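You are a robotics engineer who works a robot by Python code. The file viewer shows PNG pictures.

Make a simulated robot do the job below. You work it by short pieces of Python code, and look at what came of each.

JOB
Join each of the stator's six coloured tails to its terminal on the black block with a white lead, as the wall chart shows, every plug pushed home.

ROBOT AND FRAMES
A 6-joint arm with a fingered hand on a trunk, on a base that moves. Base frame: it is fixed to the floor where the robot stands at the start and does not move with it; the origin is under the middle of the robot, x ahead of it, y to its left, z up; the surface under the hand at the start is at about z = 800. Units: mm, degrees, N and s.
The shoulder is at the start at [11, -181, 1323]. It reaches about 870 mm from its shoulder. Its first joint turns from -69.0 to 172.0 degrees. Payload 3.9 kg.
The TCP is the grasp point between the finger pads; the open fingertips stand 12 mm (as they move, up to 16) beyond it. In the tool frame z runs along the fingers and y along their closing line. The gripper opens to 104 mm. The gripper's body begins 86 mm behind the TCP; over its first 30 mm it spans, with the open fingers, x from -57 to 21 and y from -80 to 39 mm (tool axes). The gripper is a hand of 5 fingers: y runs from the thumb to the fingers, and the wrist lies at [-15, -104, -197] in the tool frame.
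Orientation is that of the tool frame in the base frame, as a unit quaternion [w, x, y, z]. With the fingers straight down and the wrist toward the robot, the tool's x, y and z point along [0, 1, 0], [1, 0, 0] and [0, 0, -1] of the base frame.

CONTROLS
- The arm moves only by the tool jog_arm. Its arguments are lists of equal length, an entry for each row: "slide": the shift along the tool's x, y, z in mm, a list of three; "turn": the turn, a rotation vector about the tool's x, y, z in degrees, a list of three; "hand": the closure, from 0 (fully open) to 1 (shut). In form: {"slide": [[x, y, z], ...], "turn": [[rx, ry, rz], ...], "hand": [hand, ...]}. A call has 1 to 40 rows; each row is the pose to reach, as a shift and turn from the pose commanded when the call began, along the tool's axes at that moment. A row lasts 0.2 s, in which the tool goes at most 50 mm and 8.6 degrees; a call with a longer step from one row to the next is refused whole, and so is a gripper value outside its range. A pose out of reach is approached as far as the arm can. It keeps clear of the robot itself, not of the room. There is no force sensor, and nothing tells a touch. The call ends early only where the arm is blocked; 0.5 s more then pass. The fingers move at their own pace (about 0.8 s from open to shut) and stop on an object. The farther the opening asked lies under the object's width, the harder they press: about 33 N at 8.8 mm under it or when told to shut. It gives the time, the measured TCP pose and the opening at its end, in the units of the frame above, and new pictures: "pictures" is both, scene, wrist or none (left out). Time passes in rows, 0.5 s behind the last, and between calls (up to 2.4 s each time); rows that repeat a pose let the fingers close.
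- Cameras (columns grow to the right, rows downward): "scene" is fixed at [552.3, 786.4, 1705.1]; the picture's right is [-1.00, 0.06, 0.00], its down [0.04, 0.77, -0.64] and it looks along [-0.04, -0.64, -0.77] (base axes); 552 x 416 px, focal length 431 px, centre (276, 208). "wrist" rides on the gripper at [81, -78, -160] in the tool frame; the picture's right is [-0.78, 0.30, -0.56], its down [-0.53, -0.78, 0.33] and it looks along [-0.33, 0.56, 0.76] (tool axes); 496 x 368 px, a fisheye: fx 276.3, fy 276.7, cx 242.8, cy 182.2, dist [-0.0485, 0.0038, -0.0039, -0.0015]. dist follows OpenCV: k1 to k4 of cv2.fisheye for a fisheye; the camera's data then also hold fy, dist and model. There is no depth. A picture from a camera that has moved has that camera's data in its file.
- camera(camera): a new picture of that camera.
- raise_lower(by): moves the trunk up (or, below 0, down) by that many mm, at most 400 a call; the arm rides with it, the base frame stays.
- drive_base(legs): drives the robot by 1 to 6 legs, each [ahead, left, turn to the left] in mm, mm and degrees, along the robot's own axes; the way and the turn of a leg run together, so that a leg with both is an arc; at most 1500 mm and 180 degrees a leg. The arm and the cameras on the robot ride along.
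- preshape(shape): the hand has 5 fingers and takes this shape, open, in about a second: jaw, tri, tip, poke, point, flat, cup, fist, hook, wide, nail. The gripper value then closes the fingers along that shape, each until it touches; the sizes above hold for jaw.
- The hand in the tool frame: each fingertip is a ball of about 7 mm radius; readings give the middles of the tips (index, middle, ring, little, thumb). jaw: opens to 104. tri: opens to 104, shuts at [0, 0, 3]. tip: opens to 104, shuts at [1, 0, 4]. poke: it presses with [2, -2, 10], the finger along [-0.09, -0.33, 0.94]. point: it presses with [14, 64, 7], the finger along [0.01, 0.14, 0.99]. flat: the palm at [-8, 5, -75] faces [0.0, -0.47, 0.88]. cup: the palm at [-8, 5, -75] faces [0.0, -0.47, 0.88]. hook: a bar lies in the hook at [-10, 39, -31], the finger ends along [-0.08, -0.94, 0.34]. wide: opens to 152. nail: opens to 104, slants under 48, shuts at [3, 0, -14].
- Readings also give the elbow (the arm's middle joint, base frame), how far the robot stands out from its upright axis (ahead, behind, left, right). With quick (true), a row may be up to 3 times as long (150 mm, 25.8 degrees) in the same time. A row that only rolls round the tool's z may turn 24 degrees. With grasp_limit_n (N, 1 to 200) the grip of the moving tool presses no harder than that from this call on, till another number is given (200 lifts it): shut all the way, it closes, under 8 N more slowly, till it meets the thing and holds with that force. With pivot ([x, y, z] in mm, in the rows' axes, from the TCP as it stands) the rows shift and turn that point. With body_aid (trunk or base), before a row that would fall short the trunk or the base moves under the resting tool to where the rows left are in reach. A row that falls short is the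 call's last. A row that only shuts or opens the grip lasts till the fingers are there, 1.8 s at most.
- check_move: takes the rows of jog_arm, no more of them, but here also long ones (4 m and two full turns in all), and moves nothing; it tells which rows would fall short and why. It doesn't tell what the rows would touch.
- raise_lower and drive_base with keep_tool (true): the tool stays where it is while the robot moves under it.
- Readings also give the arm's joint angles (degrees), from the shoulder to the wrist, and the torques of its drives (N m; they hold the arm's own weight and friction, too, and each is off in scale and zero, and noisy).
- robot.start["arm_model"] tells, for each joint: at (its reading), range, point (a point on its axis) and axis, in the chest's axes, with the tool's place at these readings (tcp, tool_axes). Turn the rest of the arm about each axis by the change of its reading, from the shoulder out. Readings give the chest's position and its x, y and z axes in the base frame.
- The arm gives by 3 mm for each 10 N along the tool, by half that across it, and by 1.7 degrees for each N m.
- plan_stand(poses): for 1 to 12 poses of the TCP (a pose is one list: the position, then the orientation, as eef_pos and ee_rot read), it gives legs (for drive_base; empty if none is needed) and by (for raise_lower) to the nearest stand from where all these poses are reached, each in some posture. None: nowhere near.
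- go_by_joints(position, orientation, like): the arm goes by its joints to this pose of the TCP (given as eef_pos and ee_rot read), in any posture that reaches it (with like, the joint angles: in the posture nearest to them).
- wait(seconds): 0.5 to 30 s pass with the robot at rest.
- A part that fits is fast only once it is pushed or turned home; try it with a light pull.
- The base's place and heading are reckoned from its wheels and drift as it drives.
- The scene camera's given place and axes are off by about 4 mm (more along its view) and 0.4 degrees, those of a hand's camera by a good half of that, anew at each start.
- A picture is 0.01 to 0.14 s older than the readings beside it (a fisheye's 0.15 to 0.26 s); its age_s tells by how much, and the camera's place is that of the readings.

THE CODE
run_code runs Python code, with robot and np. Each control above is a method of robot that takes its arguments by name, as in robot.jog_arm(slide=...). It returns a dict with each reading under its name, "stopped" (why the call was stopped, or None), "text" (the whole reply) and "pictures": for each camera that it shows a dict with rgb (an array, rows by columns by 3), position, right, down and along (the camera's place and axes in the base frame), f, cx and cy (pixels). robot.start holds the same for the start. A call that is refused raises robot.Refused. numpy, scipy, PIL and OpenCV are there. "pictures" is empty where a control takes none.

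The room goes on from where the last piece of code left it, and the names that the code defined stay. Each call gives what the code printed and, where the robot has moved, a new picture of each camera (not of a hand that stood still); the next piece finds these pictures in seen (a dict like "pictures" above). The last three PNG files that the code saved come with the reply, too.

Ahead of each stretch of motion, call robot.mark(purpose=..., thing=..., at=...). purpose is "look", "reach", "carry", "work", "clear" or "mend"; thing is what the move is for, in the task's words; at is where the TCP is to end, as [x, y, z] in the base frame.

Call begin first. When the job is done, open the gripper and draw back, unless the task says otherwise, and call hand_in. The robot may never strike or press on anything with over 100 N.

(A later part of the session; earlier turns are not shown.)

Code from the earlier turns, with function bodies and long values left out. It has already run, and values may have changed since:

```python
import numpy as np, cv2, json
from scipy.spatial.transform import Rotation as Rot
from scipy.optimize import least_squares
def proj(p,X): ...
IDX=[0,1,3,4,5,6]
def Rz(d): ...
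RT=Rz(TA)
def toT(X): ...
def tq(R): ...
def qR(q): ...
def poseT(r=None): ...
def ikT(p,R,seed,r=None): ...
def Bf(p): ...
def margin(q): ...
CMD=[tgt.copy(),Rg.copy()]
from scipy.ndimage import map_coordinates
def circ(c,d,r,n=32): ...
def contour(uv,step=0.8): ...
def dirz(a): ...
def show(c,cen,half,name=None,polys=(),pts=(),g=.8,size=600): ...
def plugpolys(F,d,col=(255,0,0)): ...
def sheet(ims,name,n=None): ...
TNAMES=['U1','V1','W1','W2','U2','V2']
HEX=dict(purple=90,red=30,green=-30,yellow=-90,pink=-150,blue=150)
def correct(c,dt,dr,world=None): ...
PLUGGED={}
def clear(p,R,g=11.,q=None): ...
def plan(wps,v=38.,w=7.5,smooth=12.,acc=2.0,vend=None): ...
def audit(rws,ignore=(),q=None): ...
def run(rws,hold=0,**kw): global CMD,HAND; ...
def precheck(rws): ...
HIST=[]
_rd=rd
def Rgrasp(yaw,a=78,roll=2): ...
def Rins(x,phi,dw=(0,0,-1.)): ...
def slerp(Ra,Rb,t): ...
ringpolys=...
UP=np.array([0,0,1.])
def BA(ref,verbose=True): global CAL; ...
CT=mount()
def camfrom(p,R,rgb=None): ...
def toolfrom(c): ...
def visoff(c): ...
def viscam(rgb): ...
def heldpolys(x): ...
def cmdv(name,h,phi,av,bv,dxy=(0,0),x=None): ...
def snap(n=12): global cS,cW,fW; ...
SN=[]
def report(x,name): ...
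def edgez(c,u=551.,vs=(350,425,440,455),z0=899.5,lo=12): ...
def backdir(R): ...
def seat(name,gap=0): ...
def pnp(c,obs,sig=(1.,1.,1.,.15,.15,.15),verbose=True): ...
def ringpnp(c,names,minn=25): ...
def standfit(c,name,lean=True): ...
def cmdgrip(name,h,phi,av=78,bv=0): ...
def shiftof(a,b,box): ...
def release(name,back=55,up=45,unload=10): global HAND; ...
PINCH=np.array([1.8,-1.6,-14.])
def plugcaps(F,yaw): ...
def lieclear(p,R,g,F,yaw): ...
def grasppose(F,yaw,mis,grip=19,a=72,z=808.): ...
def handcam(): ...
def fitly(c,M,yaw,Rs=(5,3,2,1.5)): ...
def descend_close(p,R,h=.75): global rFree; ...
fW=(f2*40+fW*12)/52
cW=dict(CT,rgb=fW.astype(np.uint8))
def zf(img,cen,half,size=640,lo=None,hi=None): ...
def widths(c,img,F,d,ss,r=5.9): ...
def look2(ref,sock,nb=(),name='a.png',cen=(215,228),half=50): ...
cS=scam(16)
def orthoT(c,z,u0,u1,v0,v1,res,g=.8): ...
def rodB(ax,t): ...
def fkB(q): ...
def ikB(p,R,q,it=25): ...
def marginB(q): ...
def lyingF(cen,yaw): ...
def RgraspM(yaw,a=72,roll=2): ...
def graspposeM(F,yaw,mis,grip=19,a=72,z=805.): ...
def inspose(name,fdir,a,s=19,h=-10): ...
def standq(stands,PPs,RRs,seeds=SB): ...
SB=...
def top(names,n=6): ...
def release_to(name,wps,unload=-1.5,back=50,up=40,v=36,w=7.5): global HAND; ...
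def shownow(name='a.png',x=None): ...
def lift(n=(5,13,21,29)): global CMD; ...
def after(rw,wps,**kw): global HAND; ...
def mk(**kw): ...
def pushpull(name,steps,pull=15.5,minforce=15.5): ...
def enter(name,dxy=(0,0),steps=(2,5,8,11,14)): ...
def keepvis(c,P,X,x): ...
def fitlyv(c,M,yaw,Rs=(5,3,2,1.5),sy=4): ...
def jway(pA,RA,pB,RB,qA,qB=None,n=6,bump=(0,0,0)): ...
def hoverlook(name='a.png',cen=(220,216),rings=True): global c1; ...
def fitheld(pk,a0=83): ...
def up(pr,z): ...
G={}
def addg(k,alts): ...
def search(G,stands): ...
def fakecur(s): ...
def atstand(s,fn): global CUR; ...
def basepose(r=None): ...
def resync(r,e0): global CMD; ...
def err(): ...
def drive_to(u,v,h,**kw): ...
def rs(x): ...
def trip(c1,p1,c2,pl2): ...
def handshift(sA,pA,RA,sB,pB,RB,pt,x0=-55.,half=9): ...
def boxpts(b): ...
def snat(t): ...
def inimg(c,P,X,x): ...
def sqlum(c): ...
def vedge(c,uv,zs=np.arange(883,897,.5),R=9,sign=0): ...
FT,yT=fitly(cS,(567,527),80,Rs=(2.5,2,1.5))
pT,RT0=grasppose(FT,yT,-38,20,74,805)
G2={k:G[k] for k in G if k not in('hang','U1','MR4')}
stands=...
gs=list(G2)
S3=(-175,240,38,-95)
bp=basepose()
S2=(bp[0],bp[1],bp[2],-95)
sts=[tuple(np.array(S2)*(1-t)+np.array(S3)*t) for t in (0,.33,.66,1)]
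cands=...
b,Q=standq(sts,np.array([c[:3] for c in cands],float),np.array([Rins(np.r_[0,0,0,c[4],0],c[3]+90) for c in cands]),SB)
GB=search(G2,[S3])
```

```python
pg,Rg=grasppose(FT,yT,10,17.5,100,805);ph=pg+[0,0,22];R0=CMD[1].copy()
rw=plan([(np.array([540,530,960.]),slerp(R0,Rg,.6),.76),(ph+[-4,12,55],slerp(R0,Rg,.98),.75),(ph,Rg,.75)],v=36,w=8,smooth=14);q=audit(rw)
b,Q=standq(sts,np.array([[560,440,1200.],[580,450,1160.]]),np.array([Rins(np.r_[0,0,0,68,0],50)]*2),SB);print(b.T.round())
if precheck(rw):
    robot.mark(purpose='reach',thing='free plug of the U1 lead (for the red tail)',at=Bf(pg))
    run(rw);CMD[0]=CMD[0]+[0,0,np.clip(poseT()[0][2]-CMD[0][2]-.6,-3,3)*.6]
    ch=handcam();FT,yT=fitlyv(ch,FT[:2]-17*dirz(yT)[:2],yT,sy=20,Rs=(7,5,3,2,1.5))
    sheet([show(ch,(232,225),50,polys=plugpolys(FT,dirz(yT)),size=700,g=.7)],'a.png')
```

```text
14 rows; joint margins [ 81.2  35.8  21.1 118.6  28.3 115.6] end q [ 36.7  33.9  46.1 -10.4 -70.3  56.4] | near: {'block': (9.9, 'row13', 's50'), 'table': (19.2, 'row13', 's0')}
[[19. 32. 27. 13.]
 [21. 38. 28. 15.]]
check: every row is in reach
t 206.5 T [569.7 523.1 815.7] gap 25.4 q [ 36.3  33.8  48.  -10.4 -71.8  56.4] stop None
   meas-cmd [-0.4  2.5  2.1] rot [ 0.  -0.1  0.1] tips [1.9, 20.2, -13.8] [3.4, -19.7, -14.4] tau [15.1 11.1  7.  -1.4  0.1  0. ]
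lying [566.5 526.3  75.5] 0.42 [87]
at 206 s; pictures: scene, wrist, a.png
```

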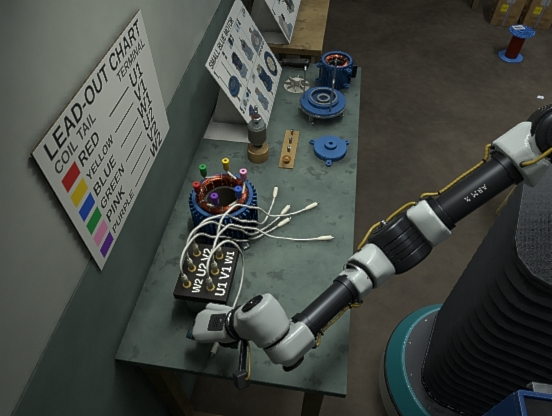

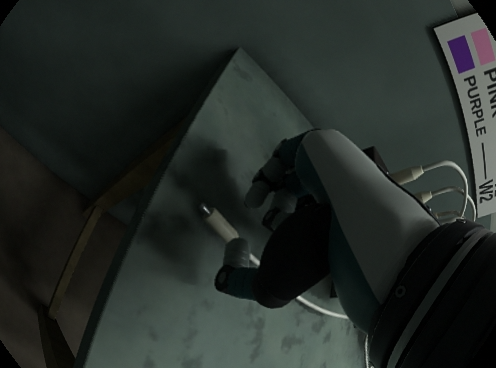

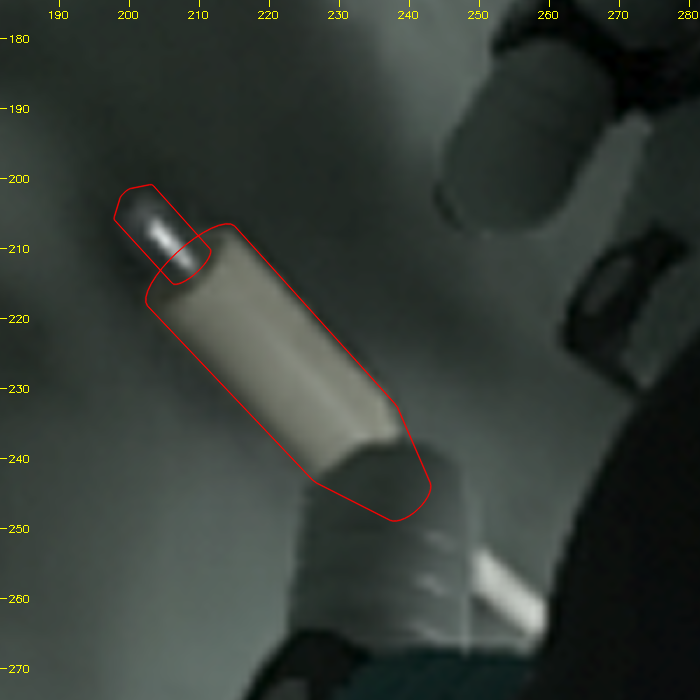

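```python
pg,Rg=grasppose(FT,yT,9,18.5,100,805);print({k:(round(v[0]),v[1]) for k,v in clear(pg+[0,2.5,1],Rg,26).items() if v[0]<30})
descend_close(pg,Rg);snap(6);w0=cW
pin0=pg+Rg@PINCH
def gp(dxy,yaw,a,dz=0): R=Rgrasp(yaw,a,2);return (pin0+np.r_[dxy,dz]-R@PINCH,R,1.)
if 2.5<CUR['finger_gap']<11:
    rw=plan([gp((-35,8),yT+12,96,.5),gp((-80,10),yT+16,76,0)],v=20,w=5,smooth=10);audit(rw)
    robot.mark(purpose='carry',thing='free plug of the U1 lead to the red tail',at=Bf(CAL['pts']['red']+[8,-3,70]))
    run(rw,grasp_limit_n=5);snap(8)
sheet([show(w0,(232,220),36,polys=heldpolys(np.array([18,-2.5,-12.5,100,0.])),size=700,g=.6),show(cW,(232,220),36,polys=heldpolys(np.array([18,-2.5,-6.5,76,0.])),size=700,g=.6)],'a.png')
```

```text
{'table': (-2, 0), 'block': (11, 50)}
t 208.7 T [568.5 522.  794. ] gap 13.5 q [ 39.2  32.   40.  -13.8 -68.5  60.7] stop None
   meas-cmd [0.7 1.6 2.4] rot [-0.1  0.1 -0.1] tips [3.8, 8.2, -13.4] [2.2, -18.8, -15.3] tau [13.3  9.3  5.9 -0.6 -0.2 -0.1]
force (4.5, array([1.9, 0.3, 3.2]))
at 209 s; pictures: scene, wrist, a.png
```

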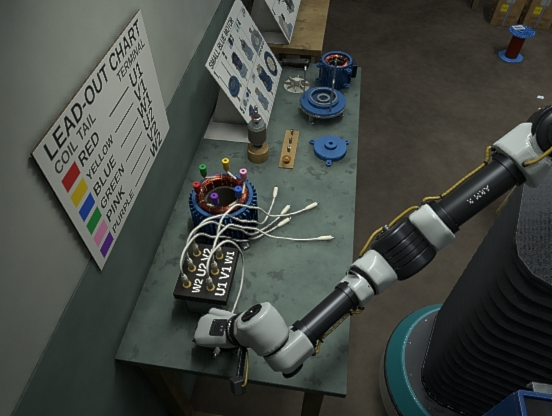

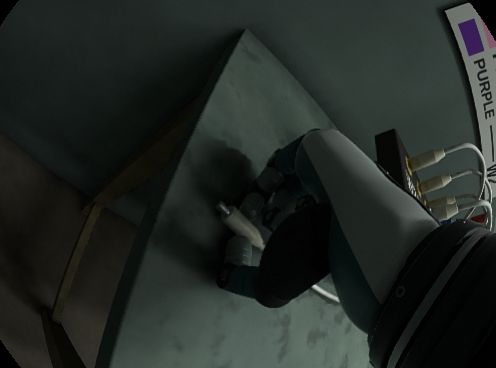

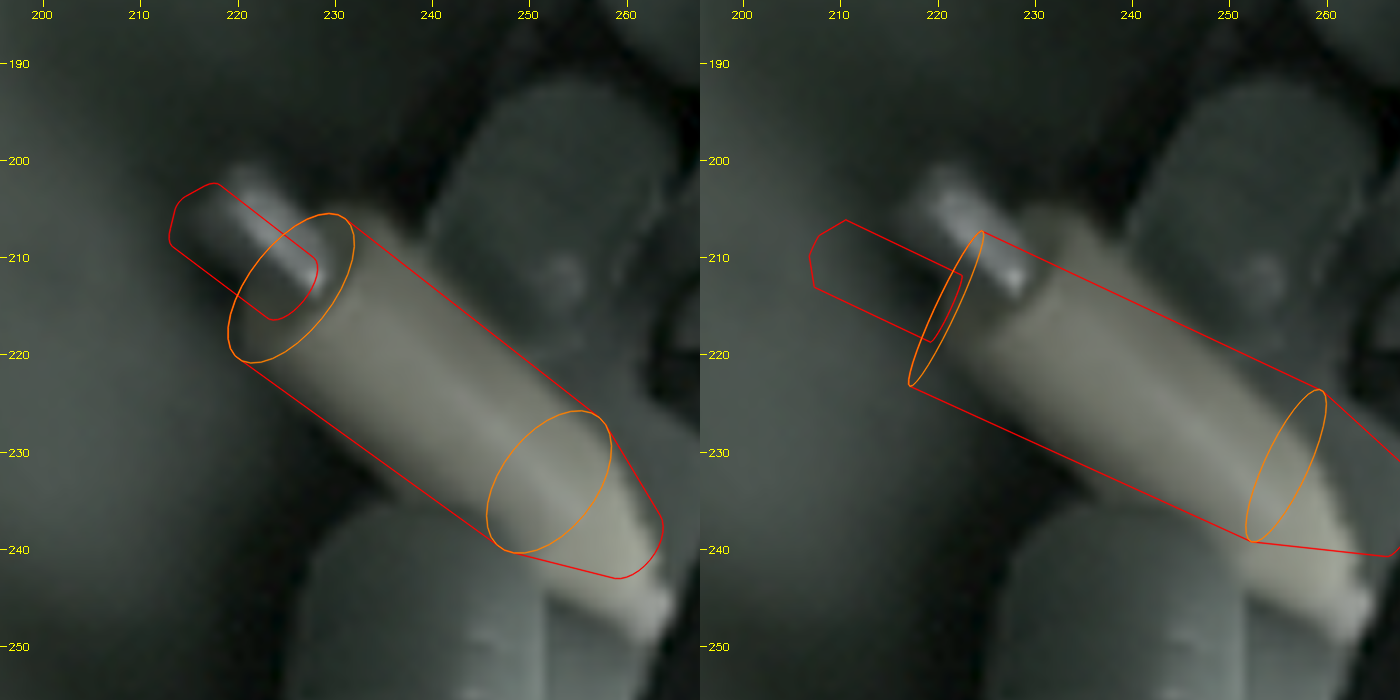

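```python
run([(pg+[0,0,1.5],Rg,1.)],hold=2,grasp_limit_n=8);snap(6);w0=cW
if 2.5<CUR['finger_gap']<10:
    rw=plan([gp((-35,8),yT+12,96,1.5),gp((-80,10),yT+16,76,1)],v=20,w=5,smooth=10);audit(rw)
    robot.mark(purpose='carry',thing='free plug of the U1 lead to the red tail',at=Bf(CAL['pts']['red']+[8,-3,70]))
    run(rw,grasp_limit_n=6);snap(8)
sheet([show(w0,(232,220),36,polys=heldpolys(np.array([18,-2.5,-12.5,100,0.])),size=700,g=.6),show(cW,(232,220),36,polys=heldpolys(np.array([18,-2.5,-6.5,76,0.])),size=700,g=.6)],'a.png')
```

```text
t 210.0 T [568.6 523.3 794.5] gap 4.5 q [ 39.2  32.   40.  -13.7 -68.5  60.6] stop None
   meas-cmd [0.8 2.8 1.4] rot [0.2 0.1 0. ] tips [4.2, 7.6, -13.7] [2.5, -14.3, -14.8] tau [13.7 10.4  5.7 -0.9 -0.1 -0.1]
8 rows; joint margins [ 71.6  32.1  17.7 151.5  42.6  92.2] end q [  5.6  39.9  83.    5.8 -62.5  79.8] | near: {'table': (-1.9, 'row7', 's0'), 'block': (10.0, 'row0', 's50')}
t 212.2 T [486.5 538.3 792.8] gap 6.4 q [  5.5  39.9  84.5   5.8 -63.8  80.1] stop None
   meas-cmd [-1.6  1.8  0.8] rot [ 0.3  0.2 -0. ] tips [4.2, 7.6, -13.7] [1.1, -15.6, -16.3] tau [ 8.  12.1  5.8 -0.7 -0.2 -0.1]
at 212 s; pictures: scene, wrist, a.png
```

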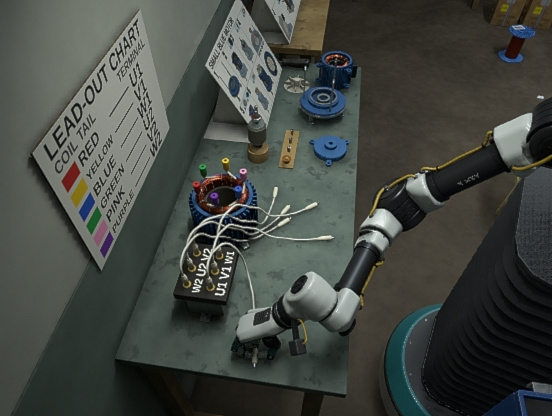

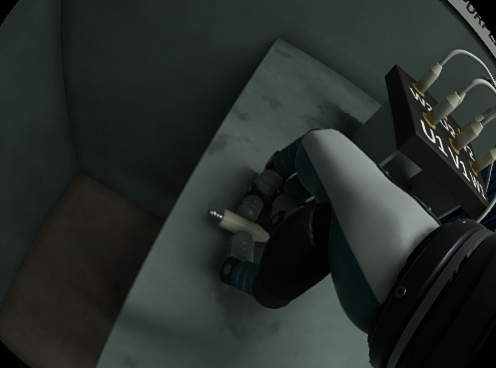

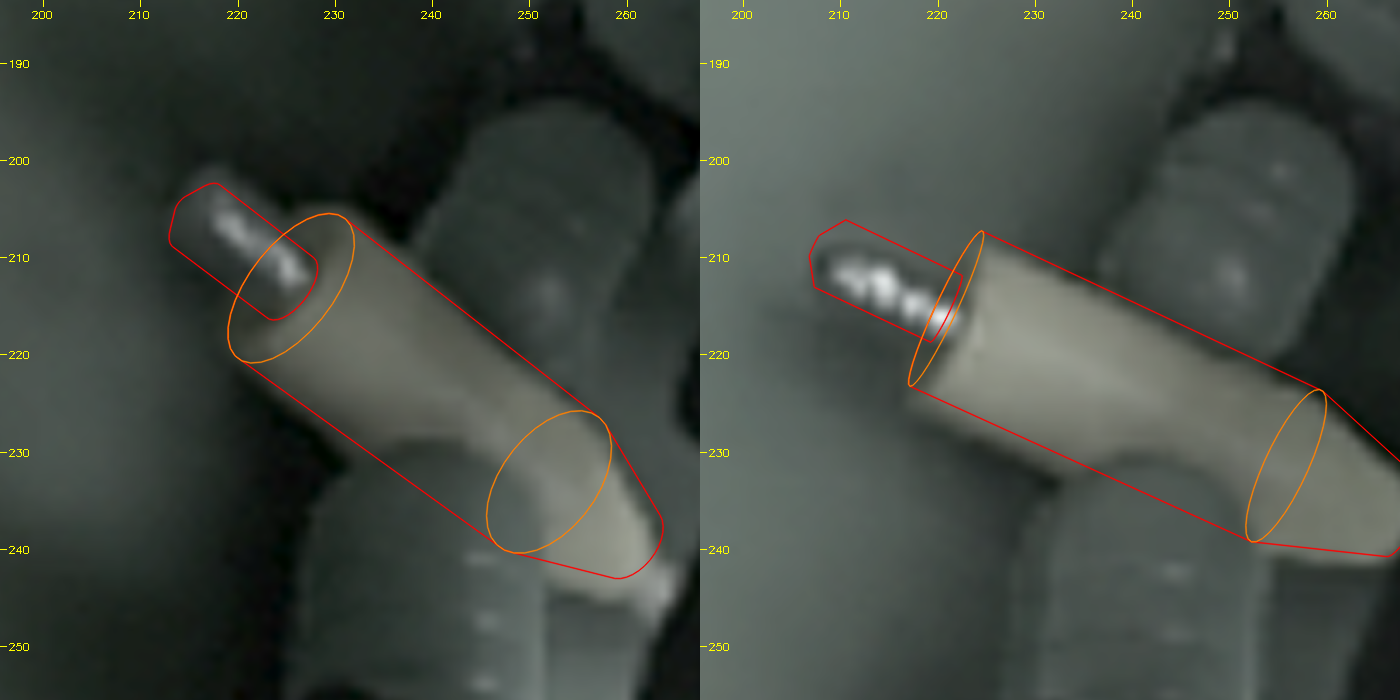

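```python
HX=np.array([18,-3.5,-8,84,0.]);OFF=(np.zeros(3),np.eye(3))
RHold=Rins(np.r_[0,0,0,70,0],50);pHold=np.array([565,425,1180.]);p0,R0=CMD[0].copy(),CMD[1].copy()
rw=after(lift(),[(p0+[-4,-4,120],slerp(R0,RHold,.15),1.),(np.array([500,490,1090.]),slerp(R0,RHold,.7),1.),(pHold,RHold,1.)],v=36,w=7.5,smooth=20)
audit(rw);b,Q=standq(sts,pHold[None],RHold[None],SB);print(b.T)
def drive_to(u,v,h,**kw):
    bp=basepose();th=h-bp[2];d=Rz(bp[2]+th/2).T@[u-bp[0],v-bp[1],0]/np.sinc(th/360)
    e=err();r=robot.drive_base(legs=[[float(d[0]),float(d[1]),float(th)]],**kw);resync(r,e);return r
if precheck(rw):
    robot.mark(purpose='carry',thing='free plug of the U1 lead to the red tail',at=Bf(CAL['pts']['red']+[8,-3,70]))
    run(rw[:4],grasp_limit_n=6)
    if 2.5<CUR['finger_gap']<10: run(rw[4:],grasp_limit_n=18)
snap(4)
```

```text
20 rows; joint margins [-99. -99. -99. -99. -99. -99.] end q [ 12.5  72.9 105.6   1.9 -92.9  -1.9] | near: {'table': (3.1, 'row0', 's0')}
[[11.3 34.1 27.6 14.4]]
check: would fall short: row 20 (row 20: the arm can't take that pose from this posture; short by 6.0 mm and 1.0 degrees; another posture of the arm reaches the last pose; with body_aid the robot looks for a place from which the rows are in reach)
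at 212 s; pictures: scene, wrist
```

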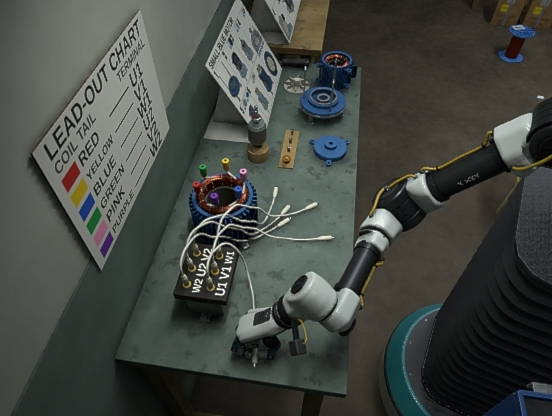

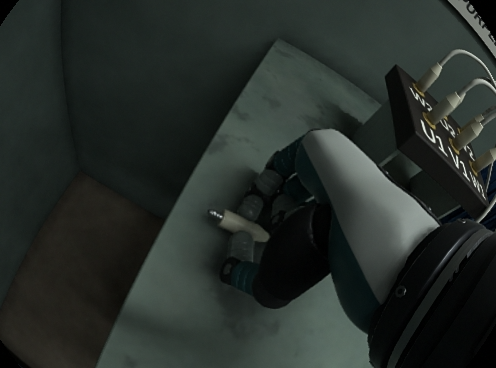

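```python
def chest(bu,bv,h,dz): return np.array([bu,bv,1322.5+dz])+Rz(h)@np.array([-29.8+14*min((27-dz)/122,1.2),-5.5,0]),Rz(h)
print(chest(*S2)[0],toT(CUR['chest position']))
RHold=Rins(np.r_[0,0,0,70,0],46);pHold=np.array([585,465,1170.])
rw=after(lift(),[(p0+[-2,-2,120],slerp(R0,RHold,.15),1.),(np.array([512,505,1080.]),slerp(R0,RHold,.7),1.),(pHold,RHold,1.)],v=36,w=7.5,smooth=20)
audit(rw);b,Q=standq(sts,pHold[None],RHold[None],SB);print(b.T)
if precheck(rw):
    robot.mark(purpose='carry',thing='free plug of the U1 lead to the red tail',at=Bf(CAL['pts']['red']+[8,-3,70]))
    run(rw[:4],grasp_limit_n=6)
    if 2.5<CUR['finger_gap']<10: run(rw[4:],grasp_limit_n=18)
snap(4)
```

```text
[-196.3  256.5 1227.5] [-196.1  256.5 1227.7]
19 rows; joint margins [ 71.   24.8  47.6 140.4  15.9  91.4] end q [ 36.4  47.2  88.  -22.7 -86.9 -22.8] | near: {'table': (3.1, 'row0', 's0')}
[[25.5 38.5 27.  13.6]]
check: every row is in reach
t 214.0 T [488.1 538.  822.3] gap 6.5 q [  4.9  43.2  89.    8.8 -67.8  80.9] stop None
   meas-cmd [-0.   1.5  1.3] rot [ 0.2  0.2 -0. ] tips [3.9, 6.7, -13.7] [1.4, -15.5, -15.1] tau [ 9.6 14.   5.8 -1.2  0.3 -0.1]
t 218.0 T [ 585.6  468.5 1168.4] gap 2.9 q [ 36.9  46.7  88.3 -23.3 -87.1 -23.4] stop None
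   meas-cmd [ 0.6  3.5 -1.6] rot [-0.1  0.   0. ] tips [3.7, 7.4, -12.6] [2.8, -14.1, -15.5] tau [12.9 12.4  6.  -1.   0.4  0. ]
at 218 s; pictures: scene, wrist
```

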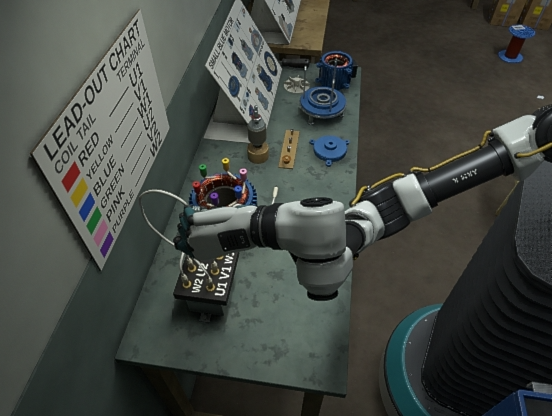

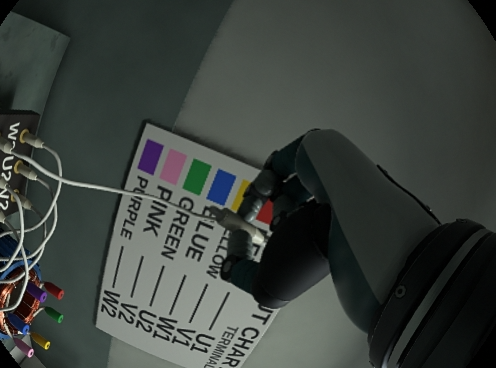

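```python
CMD[0]=CMD[0]+[.3,2.5,0]
r=drive_to(S3[0],S3[1],S3[2],keep_tool=True);print(r['text'][:120],CMD[0])
snap(10);cv_=camfrom(*poseT(),cW['rgb'])
def tailpolys(ks=None): return [(np.vstack([circ(CAL['pts'][k],UP,7.5),circ(CAL['pts'][k]-[0,0,25],UP,7.5)]),(0,255,0)) for k in (ks or HEX)]
sheet([show(cv_,(70,250),118,polys=tailpolys()+sum([seat(k,.5) for k in PLUGGED],[]),size=900,g=.7)],'a.png')
```

```text
t 223.6 T [ 581.2  477.8 1168.4] gap 2.9 q [ 67.8  -9.2  46.9 -61.  -62.5 -24.1] stop None
base [-172.3  243.8   39.2] chest [-184.7  231.4 1227.1] [0. 0. 1.] stopped None
time: 223.6
eef_pos: [666.0, 350.0, 1168.4]
ee_rot: [0.508, 0.379, 0.727, -0.264]
finger_gap: 2.9
shape: nail
fingertips [ 580.9  476.8 1170. ]
at 224 s; pictures: scene, wrist, a.png
```

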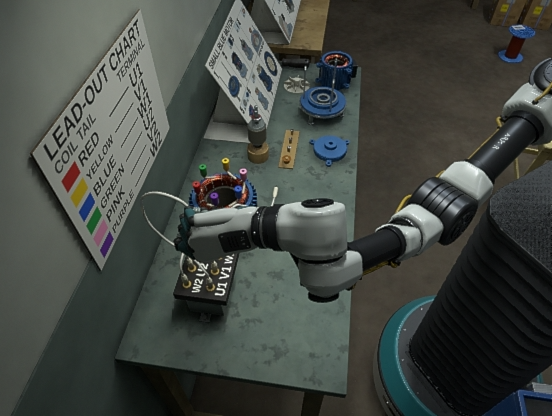

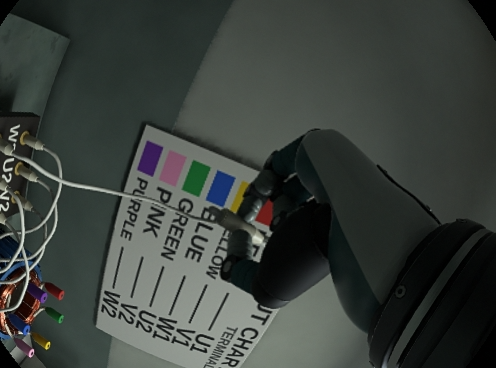

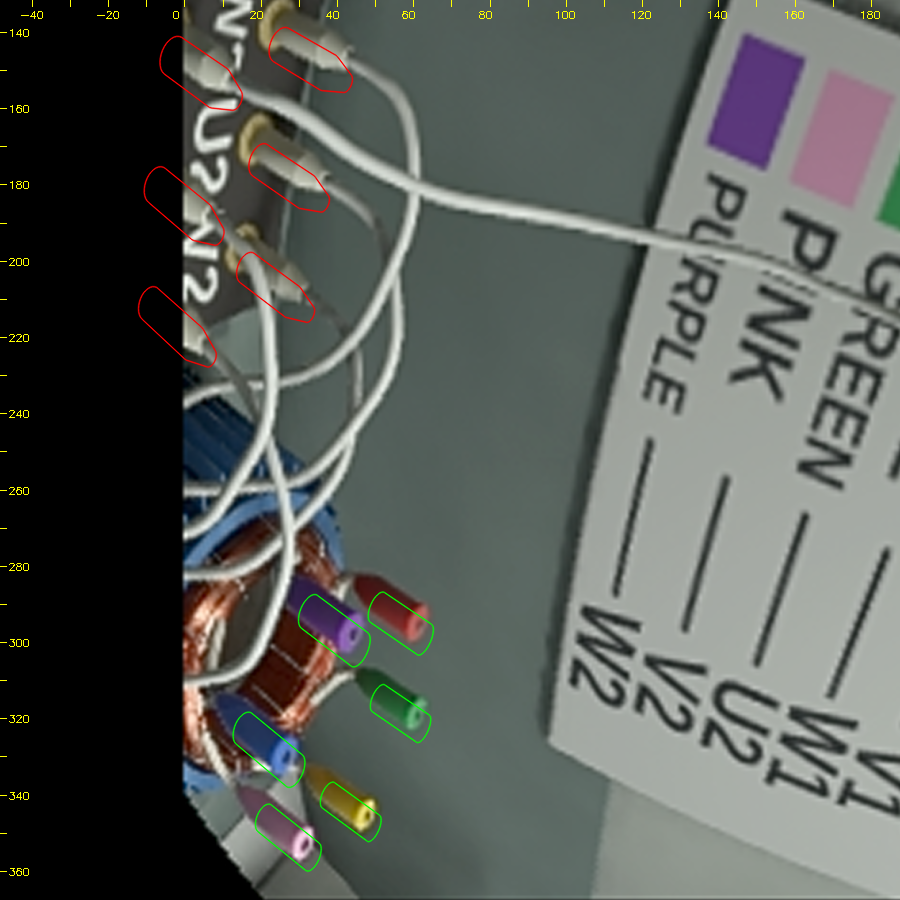

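```python
sB=SN[-2];pb,Rb=poseT(sB['r']);pn,Rn=poseT();print('before',pb,'after',pn,'rot',np.degrees(Rot.from_matrix(Rb@Rn.T).as_rotvec()))
cb=camfrom(pb,Rb,cW['rgb'])
sheet([show(cb,(42,320),40,polys=[(circ(CAL['pts'][k],UP,7.5),(0,255,0)) for k in HEX],pts=[(CAL['pts'][k],(0,255,0)) for k in HEX],size=900,g=.7),show(cb,(35,170),40,polys=sum([seat(k,.5) for k in PLUGGED],[])+ringpolys(TNAMES),size=900,g=.7)],'a.png')
print(np.abs(cW['rgb'].astype(float)-sB['w']['rgb']).mean())
```

```text
before [ 585.6  468.5 1168.4] after [ 581.2  477.8 1168.4] rot [-0.2 -0.  -0.6]
4.182355583800842
at 224 s; pictures: a.png
```

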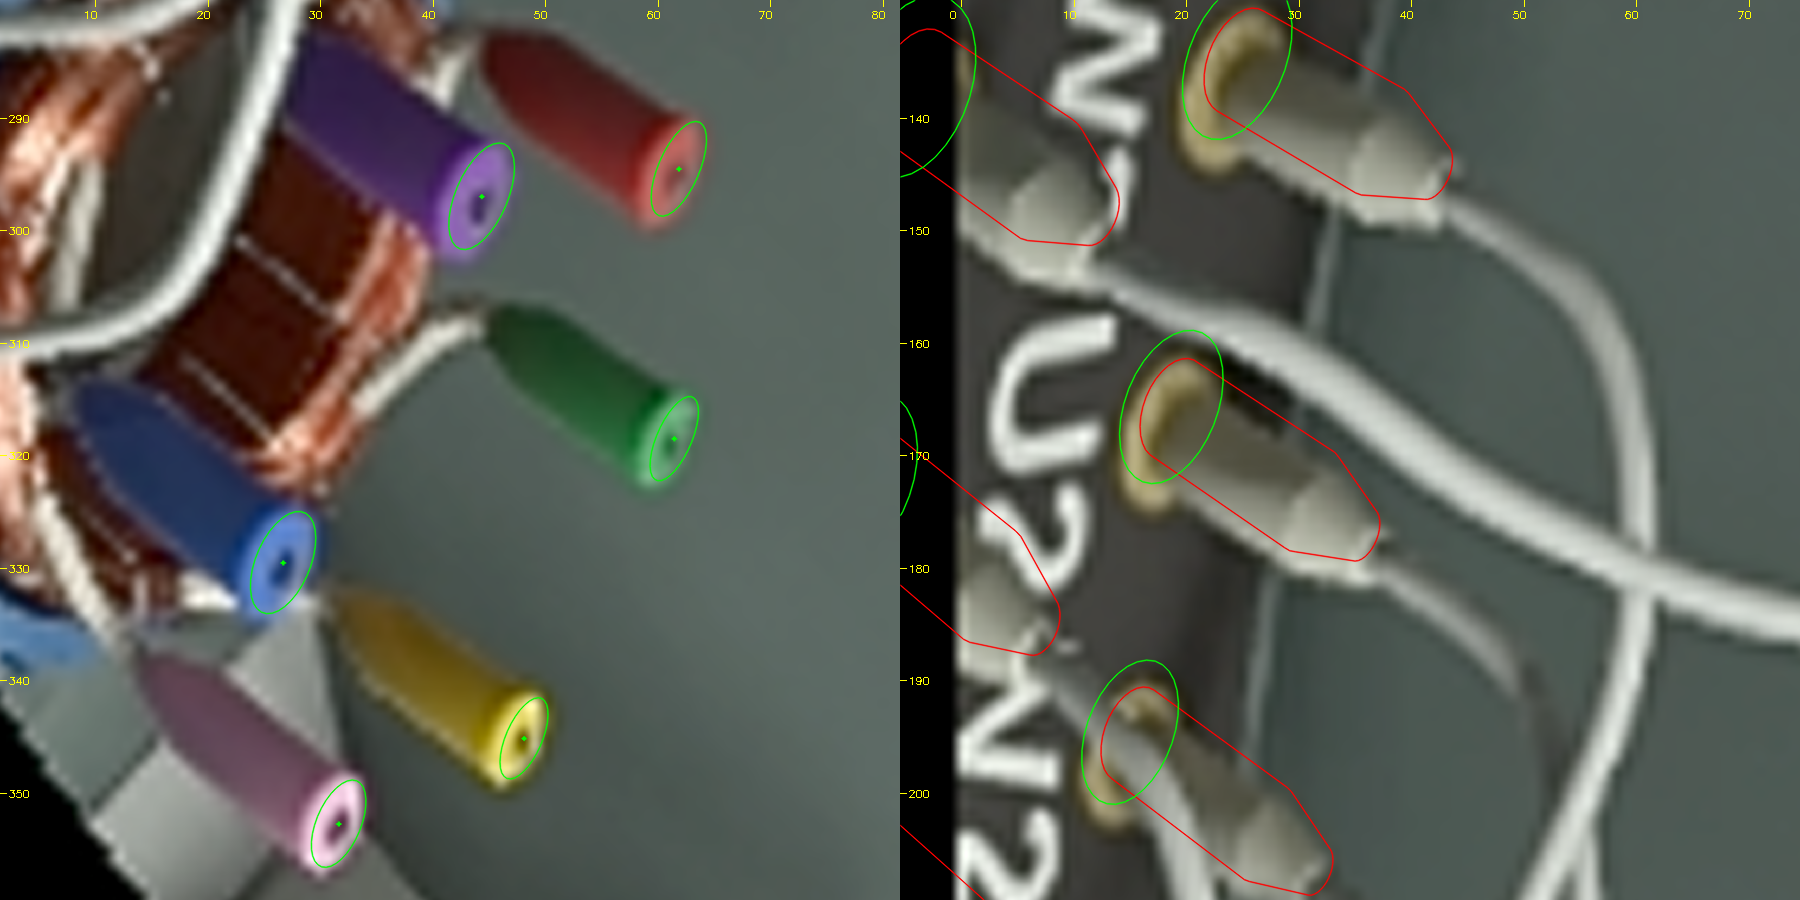

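```python
obs=[(CAL['pts'][k],np.array(uv),.3) for k,uv in dict(purple=(44.0,297.8),red=(61.5,295.3),green=(61.2,319),blue=(26.4,330),yellow=(48.0,345.3),pink=(31.4,352.9),W2=(24.3,138.2),U2=(18.3,170.4),V2=(15.0,198.7)).items()]
cf=pnp(camfrom(pb,Rz(-.6)@Rn,cW['rgb']),obs,sig=(4,4,1.,.15,.15,.4));pt,Rt=toolfrom(cf);print(pt,pt-pn,np.degrees(Rot.from_matrix(Rt@Rn.T).as_rotvec()))
dth=np.degrees(Rot.from_matrix(Rt@Rn.T).as_rotvec())[2];ODO=[dth,RT@np.r_[(pt-Rz(dth)@pn)[:2],0]]
def fixodo(r):
    if r.get('_fixed'): return r
    Q=Rz(ODO[0]);t=ODO[1];r=dict(r);r['_fixed']=1
    r['eef_pos']=(Q@r['eef_pos']+t).tolist();r['ee_rot']=list(tq(Q@qR(r['ee_rot'])));r['chest position']=(Q@r['chest position']+t).tolist();r['chest axes']=(np.array(r['chest axes'])@Q.T).tolist()
    x,y,h=r['robot x, y, heading'];r['robot x, y, heading']=[*(Q@[x,y,0]+t)[:2],h+ODO[0]];return r
def rd(r):
    r=fixodo(r);HIST.append({k:v for k,v in r.items() if k!='pictures'});return _rd(r)
def Bf(p): return [float(v) for v in Rz(-ODO[0])@(RT@np.asarray(p,float)-ODO[1])]
rd(CUR);CMD=[poseT()[0]+[0,0,.8],poseT()[1]];print(basepose(),CMD)
PHI=75;HX=np.array([18,-3.5,-8,84,0.])
pH,RH=cmdv('red',28,PHI,76,0);R0=CMD[1].copy()
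rw=plan([(np.array([590,330,1135.]),slerp(R0,RH,.6),1.),(pH+[-22,14,22],RH,1.),(pH,RH,1.)],v=32,w=7,smooth=22);audit(rw);precheck(rw);print(pH,pH+RH@CT['position'])
```

```text
pnp [-2.67  5.93  2.5  -0.2   0.04  0.01] res [ 0.4  0.8 -0.3  0.9 -0.4  0.4  1.3 -0.  -0.4  0.2  0.8 -0.4 -1.1  1.8  0.4 -4.4 -0.1 -4.2]
[ 582.9  474.5 1171. ] [ 1.7 -3.3  2.6] [-0.2  0.  -0.6]
t 223.6 T [ 582.9  474.5 1168.4] gap 2.9 q [ 67.8  -9.2  46.9 -61.  -62.5 -24.1] stop None
[-173.   248.3   38.6] [array([ 582.9,  474.5, 1169.2]), array([[-0.2,  0.7,  0.7],
       [ 0.2,  0.7, -0.7],
       [-0.9,  0. , -0.3]])]
12 rows; joint margins [ 96.5  14.9  27.3 105.8  53.1 108.8] end q [ 30.9  33.2  81.6  12.  -34.1 -63.2] | near: {}
check: every row is in reach
[ 678.4  227.1 1039.9] [ 487.5  193.2 1001.2]
at 224 s; pictures: scene, wrist
```

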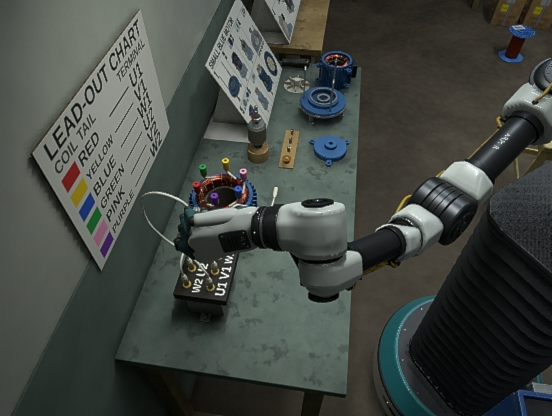

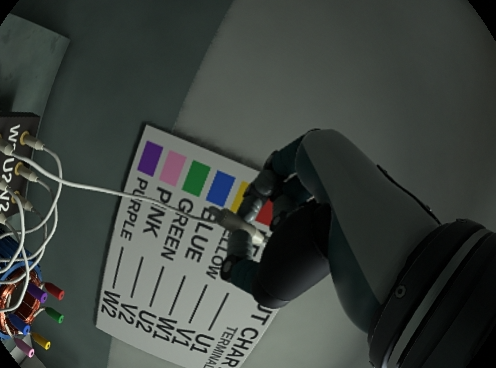

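```python
robot.mark(purpose='carry',thing='free plug of the U1 lead to the red tail',at=Bf(pH))
run(rw,grasp_limit_n=18);snap(30);rA=CUR;c1=viscam(cW['rgb'])
def tailpolys(ks=None): return [(np.vstack([circ(CAL['pts'][k],UP,8.3),circ(CAL['pts'][k]-[0,0,3],UP,8.3)]),(0,255,0)) for k in (ks or HEX)]
sheet([show(c1,(160,200),140,polys=tailpolys(),size=900,g=.7),show(cS,(205,160),70,size=900)],'a.png')
sheet([show(dict(CT,rgb=zf(fW,(217,215),9)),(220,216),18,size=700,g=1),show(cW,(254,230),18,size=700,g=.6)],'b.png')
```

```text
t 226.3 T [ 680.2  229.1 1039.8] gap 3.4 q [ 31.6  32.3  81.7  10.7 -34.7 -63.3] stop None
   meas-cmd [ 1.8  2.  -0.1] rot [-0.  -0.1 -0.3] tips [4.3, 6.7, -12.6] [1.9, -13.9, -15.3] tau [15.8 10.2  7.6 -0.8  0.9 -0. ]
at 226 s; pictures: scene, wrist, a.png, b.png
```

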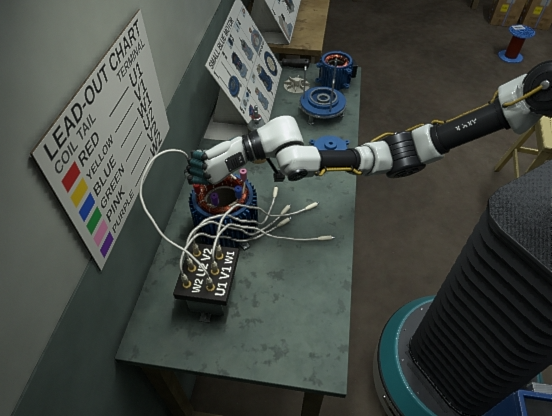

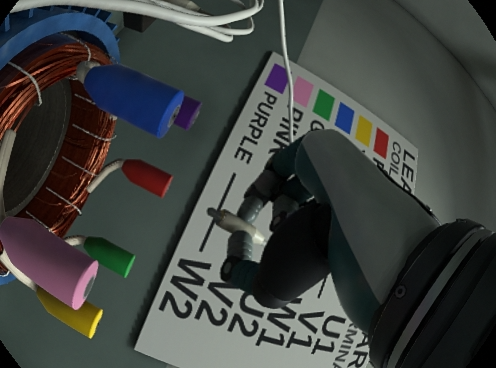

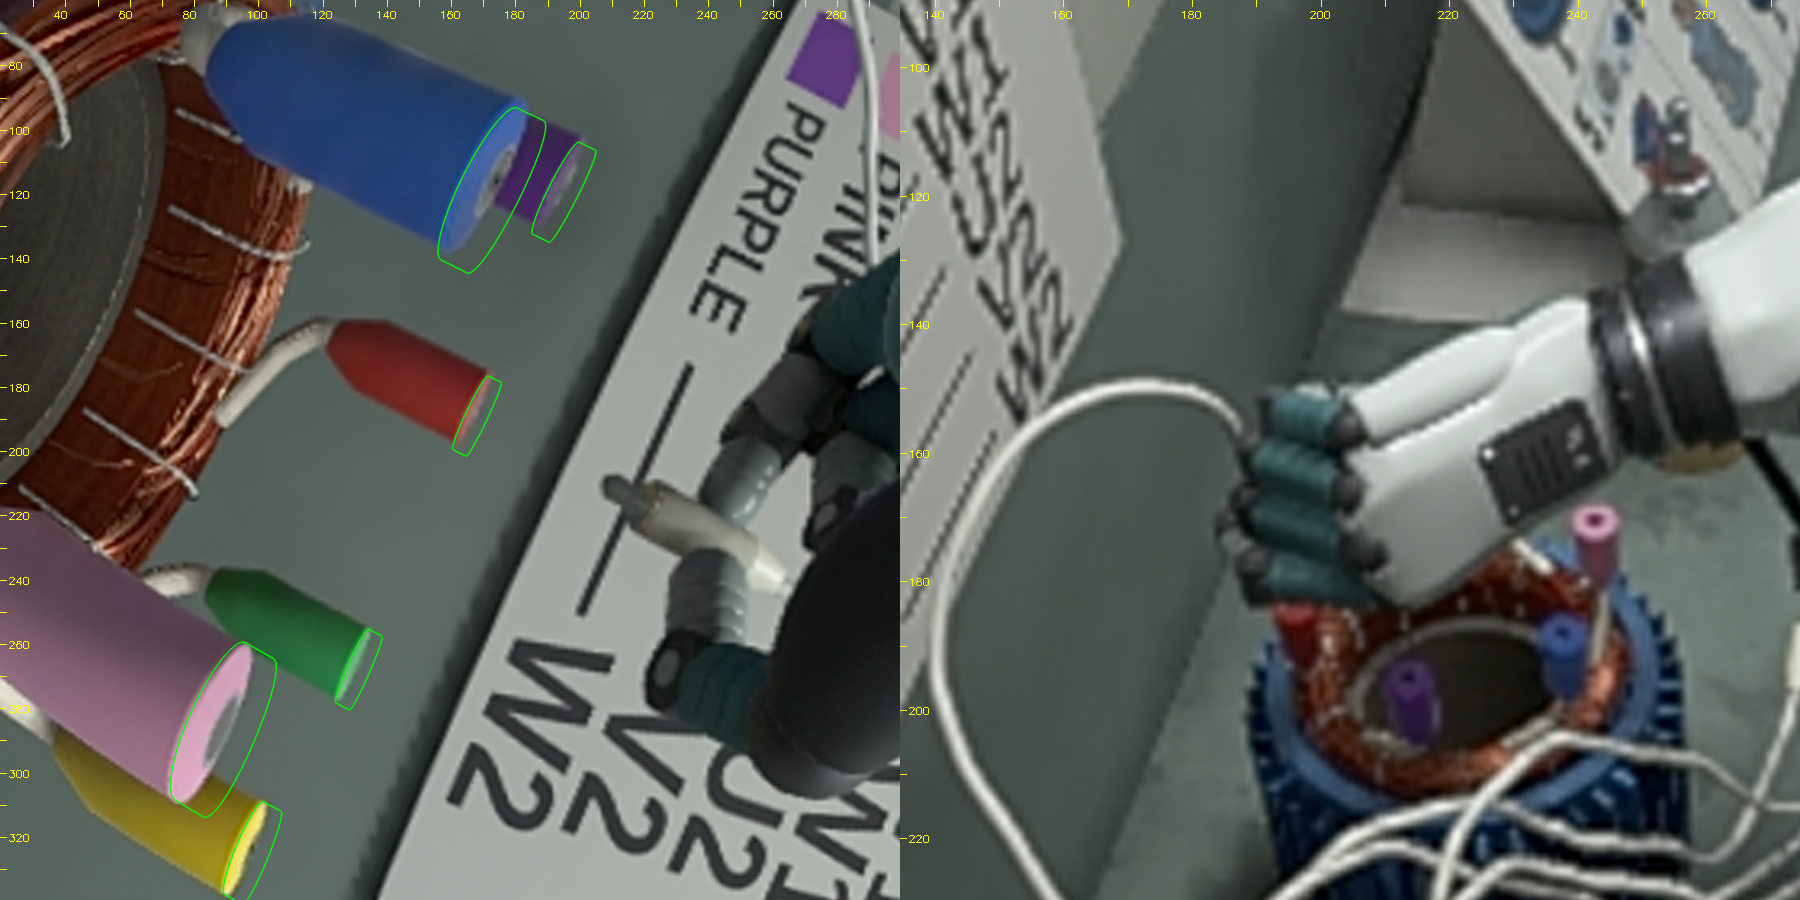

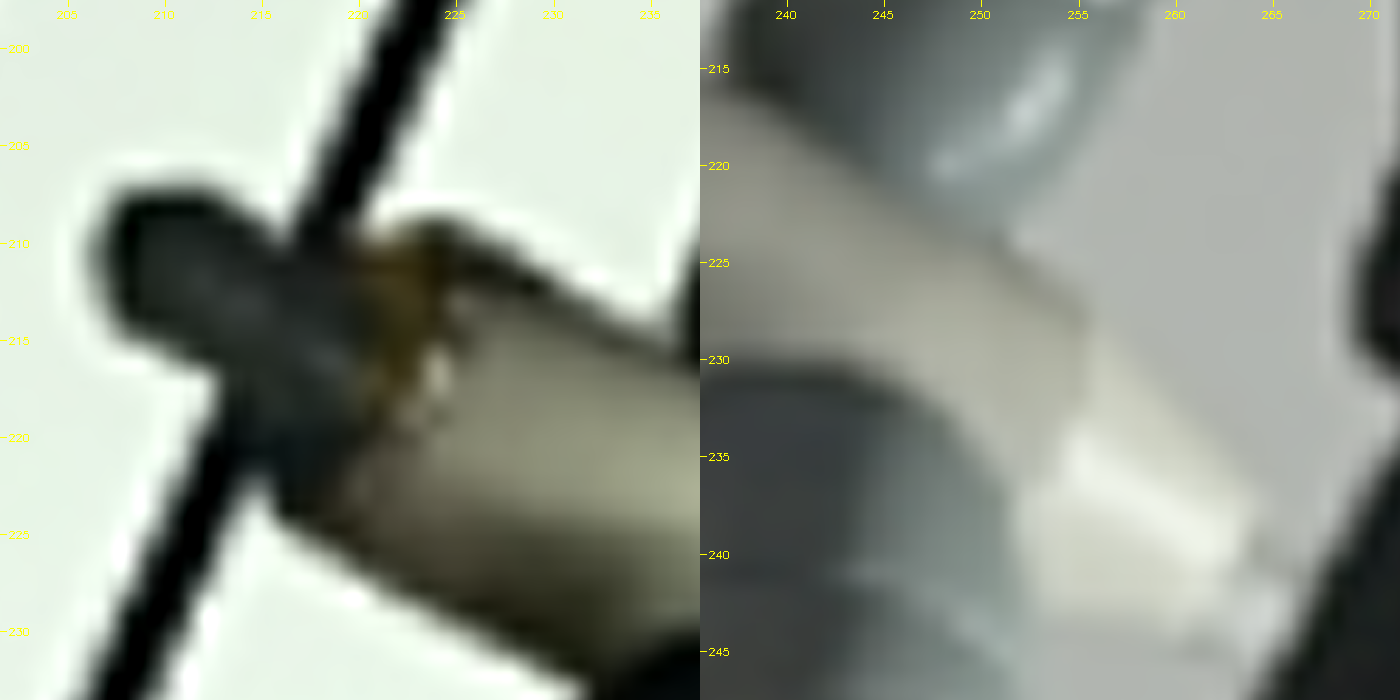

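```python
def edgesRGB(img,P,N,R):
    ts=np.arange(-R-.5,R+.51,.25);Q=P[:,None,:]+ts[None,:,None]*N[:,None,:]
    v=np.stack([map_coordinates(img[...,i],[Q[...,1],Q[...,0]],order=3,mode='nearest') for i in range(3)],-1)
    g=np.linalg.norm(v[:,:-6]-v[:,6:],axis=2);tt=ts[3:-3];k=g.argmax(1);ok=(k>0)&(k<len(tt)-1);k=np.clip(k,1,len(tt)-2);i=np.arange(len(P))
    a,b,c=g[i,k-1],g[i,k],g[i,k+1];off=tt[k]+.125*(a-c)/np.where(np.abs(a-2*b+c)<1e-9,-1,a-2*b+c)
    ok&=(P[:,0]>3)&(P[:,0]<492)&(P[:,1]>3)&(P[:,1]<364)&(np.hypot(P[:,0]-243,P[:,1]-182)<275)
    return off,np.where(ok,b,0)
TR=[7.6];TD={k:np.zeros(3) for k in HEX}
def tailpts(k,r,d=0,n=72): P=CAL['pts'][k]+d;return np.vstack([circ(P,UP,r,n),circ(P-[0,0,20],UP,r,n)])
def tailpnp(c0,img,ks=None,Rs=(6,4,2.5,1.5,1.5),sr=.3,sd=.35,st=4.,hand=True,verbose=True):
    ks=ks or list(HEX);cen=c0['position']+170*c0['along'];x=np.zeros(7+3*len(ks));img=np.sqrt(np.maximum(img,0))*16
    cam=lambda x:correct(c0,np.zeros(3),np.zeros(3),(x[:3],x[3:6],cen));pts=lambda x,j:tailpts(ks[j],TR[0]+x[6],x[7+3*j:10+3*j])
    for R in Rs:
        c=cam(x);data=[];dist=[np.linalg.norm(CAL['pts'][k]-c['position']) for k in ks]
        for j,k in enumerate(ks):
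            X=pts(x,j);uv=proj(c,X);I,J,Tt,N=contour(uv);P=uv[I]*(1-Tt)+uv[J]*Tt;Z=(X[I]*(1-Tt)+X[J]*Tt)[:,2]-X[0,2]
            off,g=edgesRGB(img,P,N,R);w=np.clip(g/max(np.percentile(g,60),1),0,1)*(g>10)*(Z>-19)
            if k in PLUGGED: w*=Z<-1.5
            if hand: w*=keepvis(c,P,None,None)
            for k2 in HEX:
                if k2!=k and np.linalg.norm(CAL['pts'][k2]-c['position'])<dist[j]:
                    P2=CAL['pts'][k2];u2=proj(c,np.vstack([circ(P2+[0,0,38*(k2 in PLUGGED)+.8],UP,8.5),circ(P2-[0,0,32],UP,8.5)])).astype(np.float32);h=cv2.convexHull(u2)
                    w*=np.array([cv2.pointPolygonTest(h,(float(a),float(b)),False)<0 for a,b in P])
            data.append((I,J,Tt,N,P+off[:,None]*N,w*min(1,np.sqrt(60/len(P)))))
        def res(y):
            c=cam(y);o=[]
            for j,(I,J,Tt,N,E,w) in enumerate(data):
                uv=proj(c,pts(y,j));o.append(w*((uv[I]*(1-Tt)+uv[J]*Tt-E)*N).sum(1))
            return np.concatenate(o+[y[:3]/st*.7,y[3:6]/.25*.7,y[6:7]/sr*.7,y[7:]/np.tile([sd,sd,.15],len(ks))*.7])
        so=least_squares(res,x,loss='cauchy',f_scale=max(.5,.3*R));x=so.x
    tailpnp.x=x;tailpnp.d={k:x[7+3*j:10+3*j] for j,k in enumerate(ks)};tailpnp.r=TR[0]+x[6]
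    if verbose:
        with np.printoptions(precision=2): print('tails',x[:6],'r',round(TR[0]+x[6],2),{k:(tailpnp.d[k],int(data[j][-1].sum())) for j,k in enumerate(ks)},'rms',np.sqrt(np.mean(so.fun**2)).round(2),'sd',(.7*np.sqrt(np.diag(np.linalg.inv(so.jac.T@so.jac))))[:3])
    return cam(x)
c1=tailpnp(camfrom(CMD[0]+[1,2,1.5],CMD[1],cW['rgb']),fW);print(visoff(c1)[0])
pk=mk(tip=[(206.7,209.8)],pinside=[(214,207.9),(210.5,215.7)],rim=[(221.3,209.3),(215.3,222),(224.7,213),(223.5,218),(220.5,223)],side=[(228,210.2),(235,214.5),(219,226.2),(229,231.4),(254,226.3)],rim2=[(255.7,230),(254.7,234),(252.5,238)],rear=[(262.7,240.5)])
x=fitheld(pk,87);OFF=visoff(c1);report(x,'red')
sheet([show(c1,(140,215),130,polys=[(tailpts(k,tailpnp.r,tailpnp.d[k]),(0,255,0)) for k in HEX],size=1000,g=.7),cv2.resize(show(cW,(232,224),34,polys=heldpolys(x),size=800,g=.8),(900,1000))],'a.png')
```

```text
tails [-0.54 -3.01  2.52  0.36 -1.32  0.01] r 7.87 {'purple': (array([ 0.05, -0.07, -1.15]), 36), 'red': (array([0.04, 0.22, 0.  ]), 65), 'green': (array([-0.01,  0.08, -0.33]), 53), 'yellow': (array([-0.13, -0.45,  0.04]), 58), 'pink': (array([-2.83,  0.14,  0.03]), 75), 'blue': (array([ 0.05, -0.36, -0.03]), 86)} rms 0.29 sd [0.74 0.31 0.22]
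[ 0.1 -1.1  4.6]
held [19.3 -4.8 -9.  92.4 -3.1] +- [0.6 0.7 1.4 1.4 0.9] tip [29.2 -5.4 -9.4] grip from face 15.8 res [ 1.3 -1.   0.9  0.4  0.2 -1.3 -1.   0.5  1.6  1.   0.6  0.2 -0.4 -1.1 -0.9 -0.9 -0.4 -1.8 -1.2  0.8 -1.3  0.  -0.  -0.1  1.4 -0. ]
tip - socket [-2.4 -2.  31.6] lean [-15.2   1.6]
at 226 s; pictures: a.png
```

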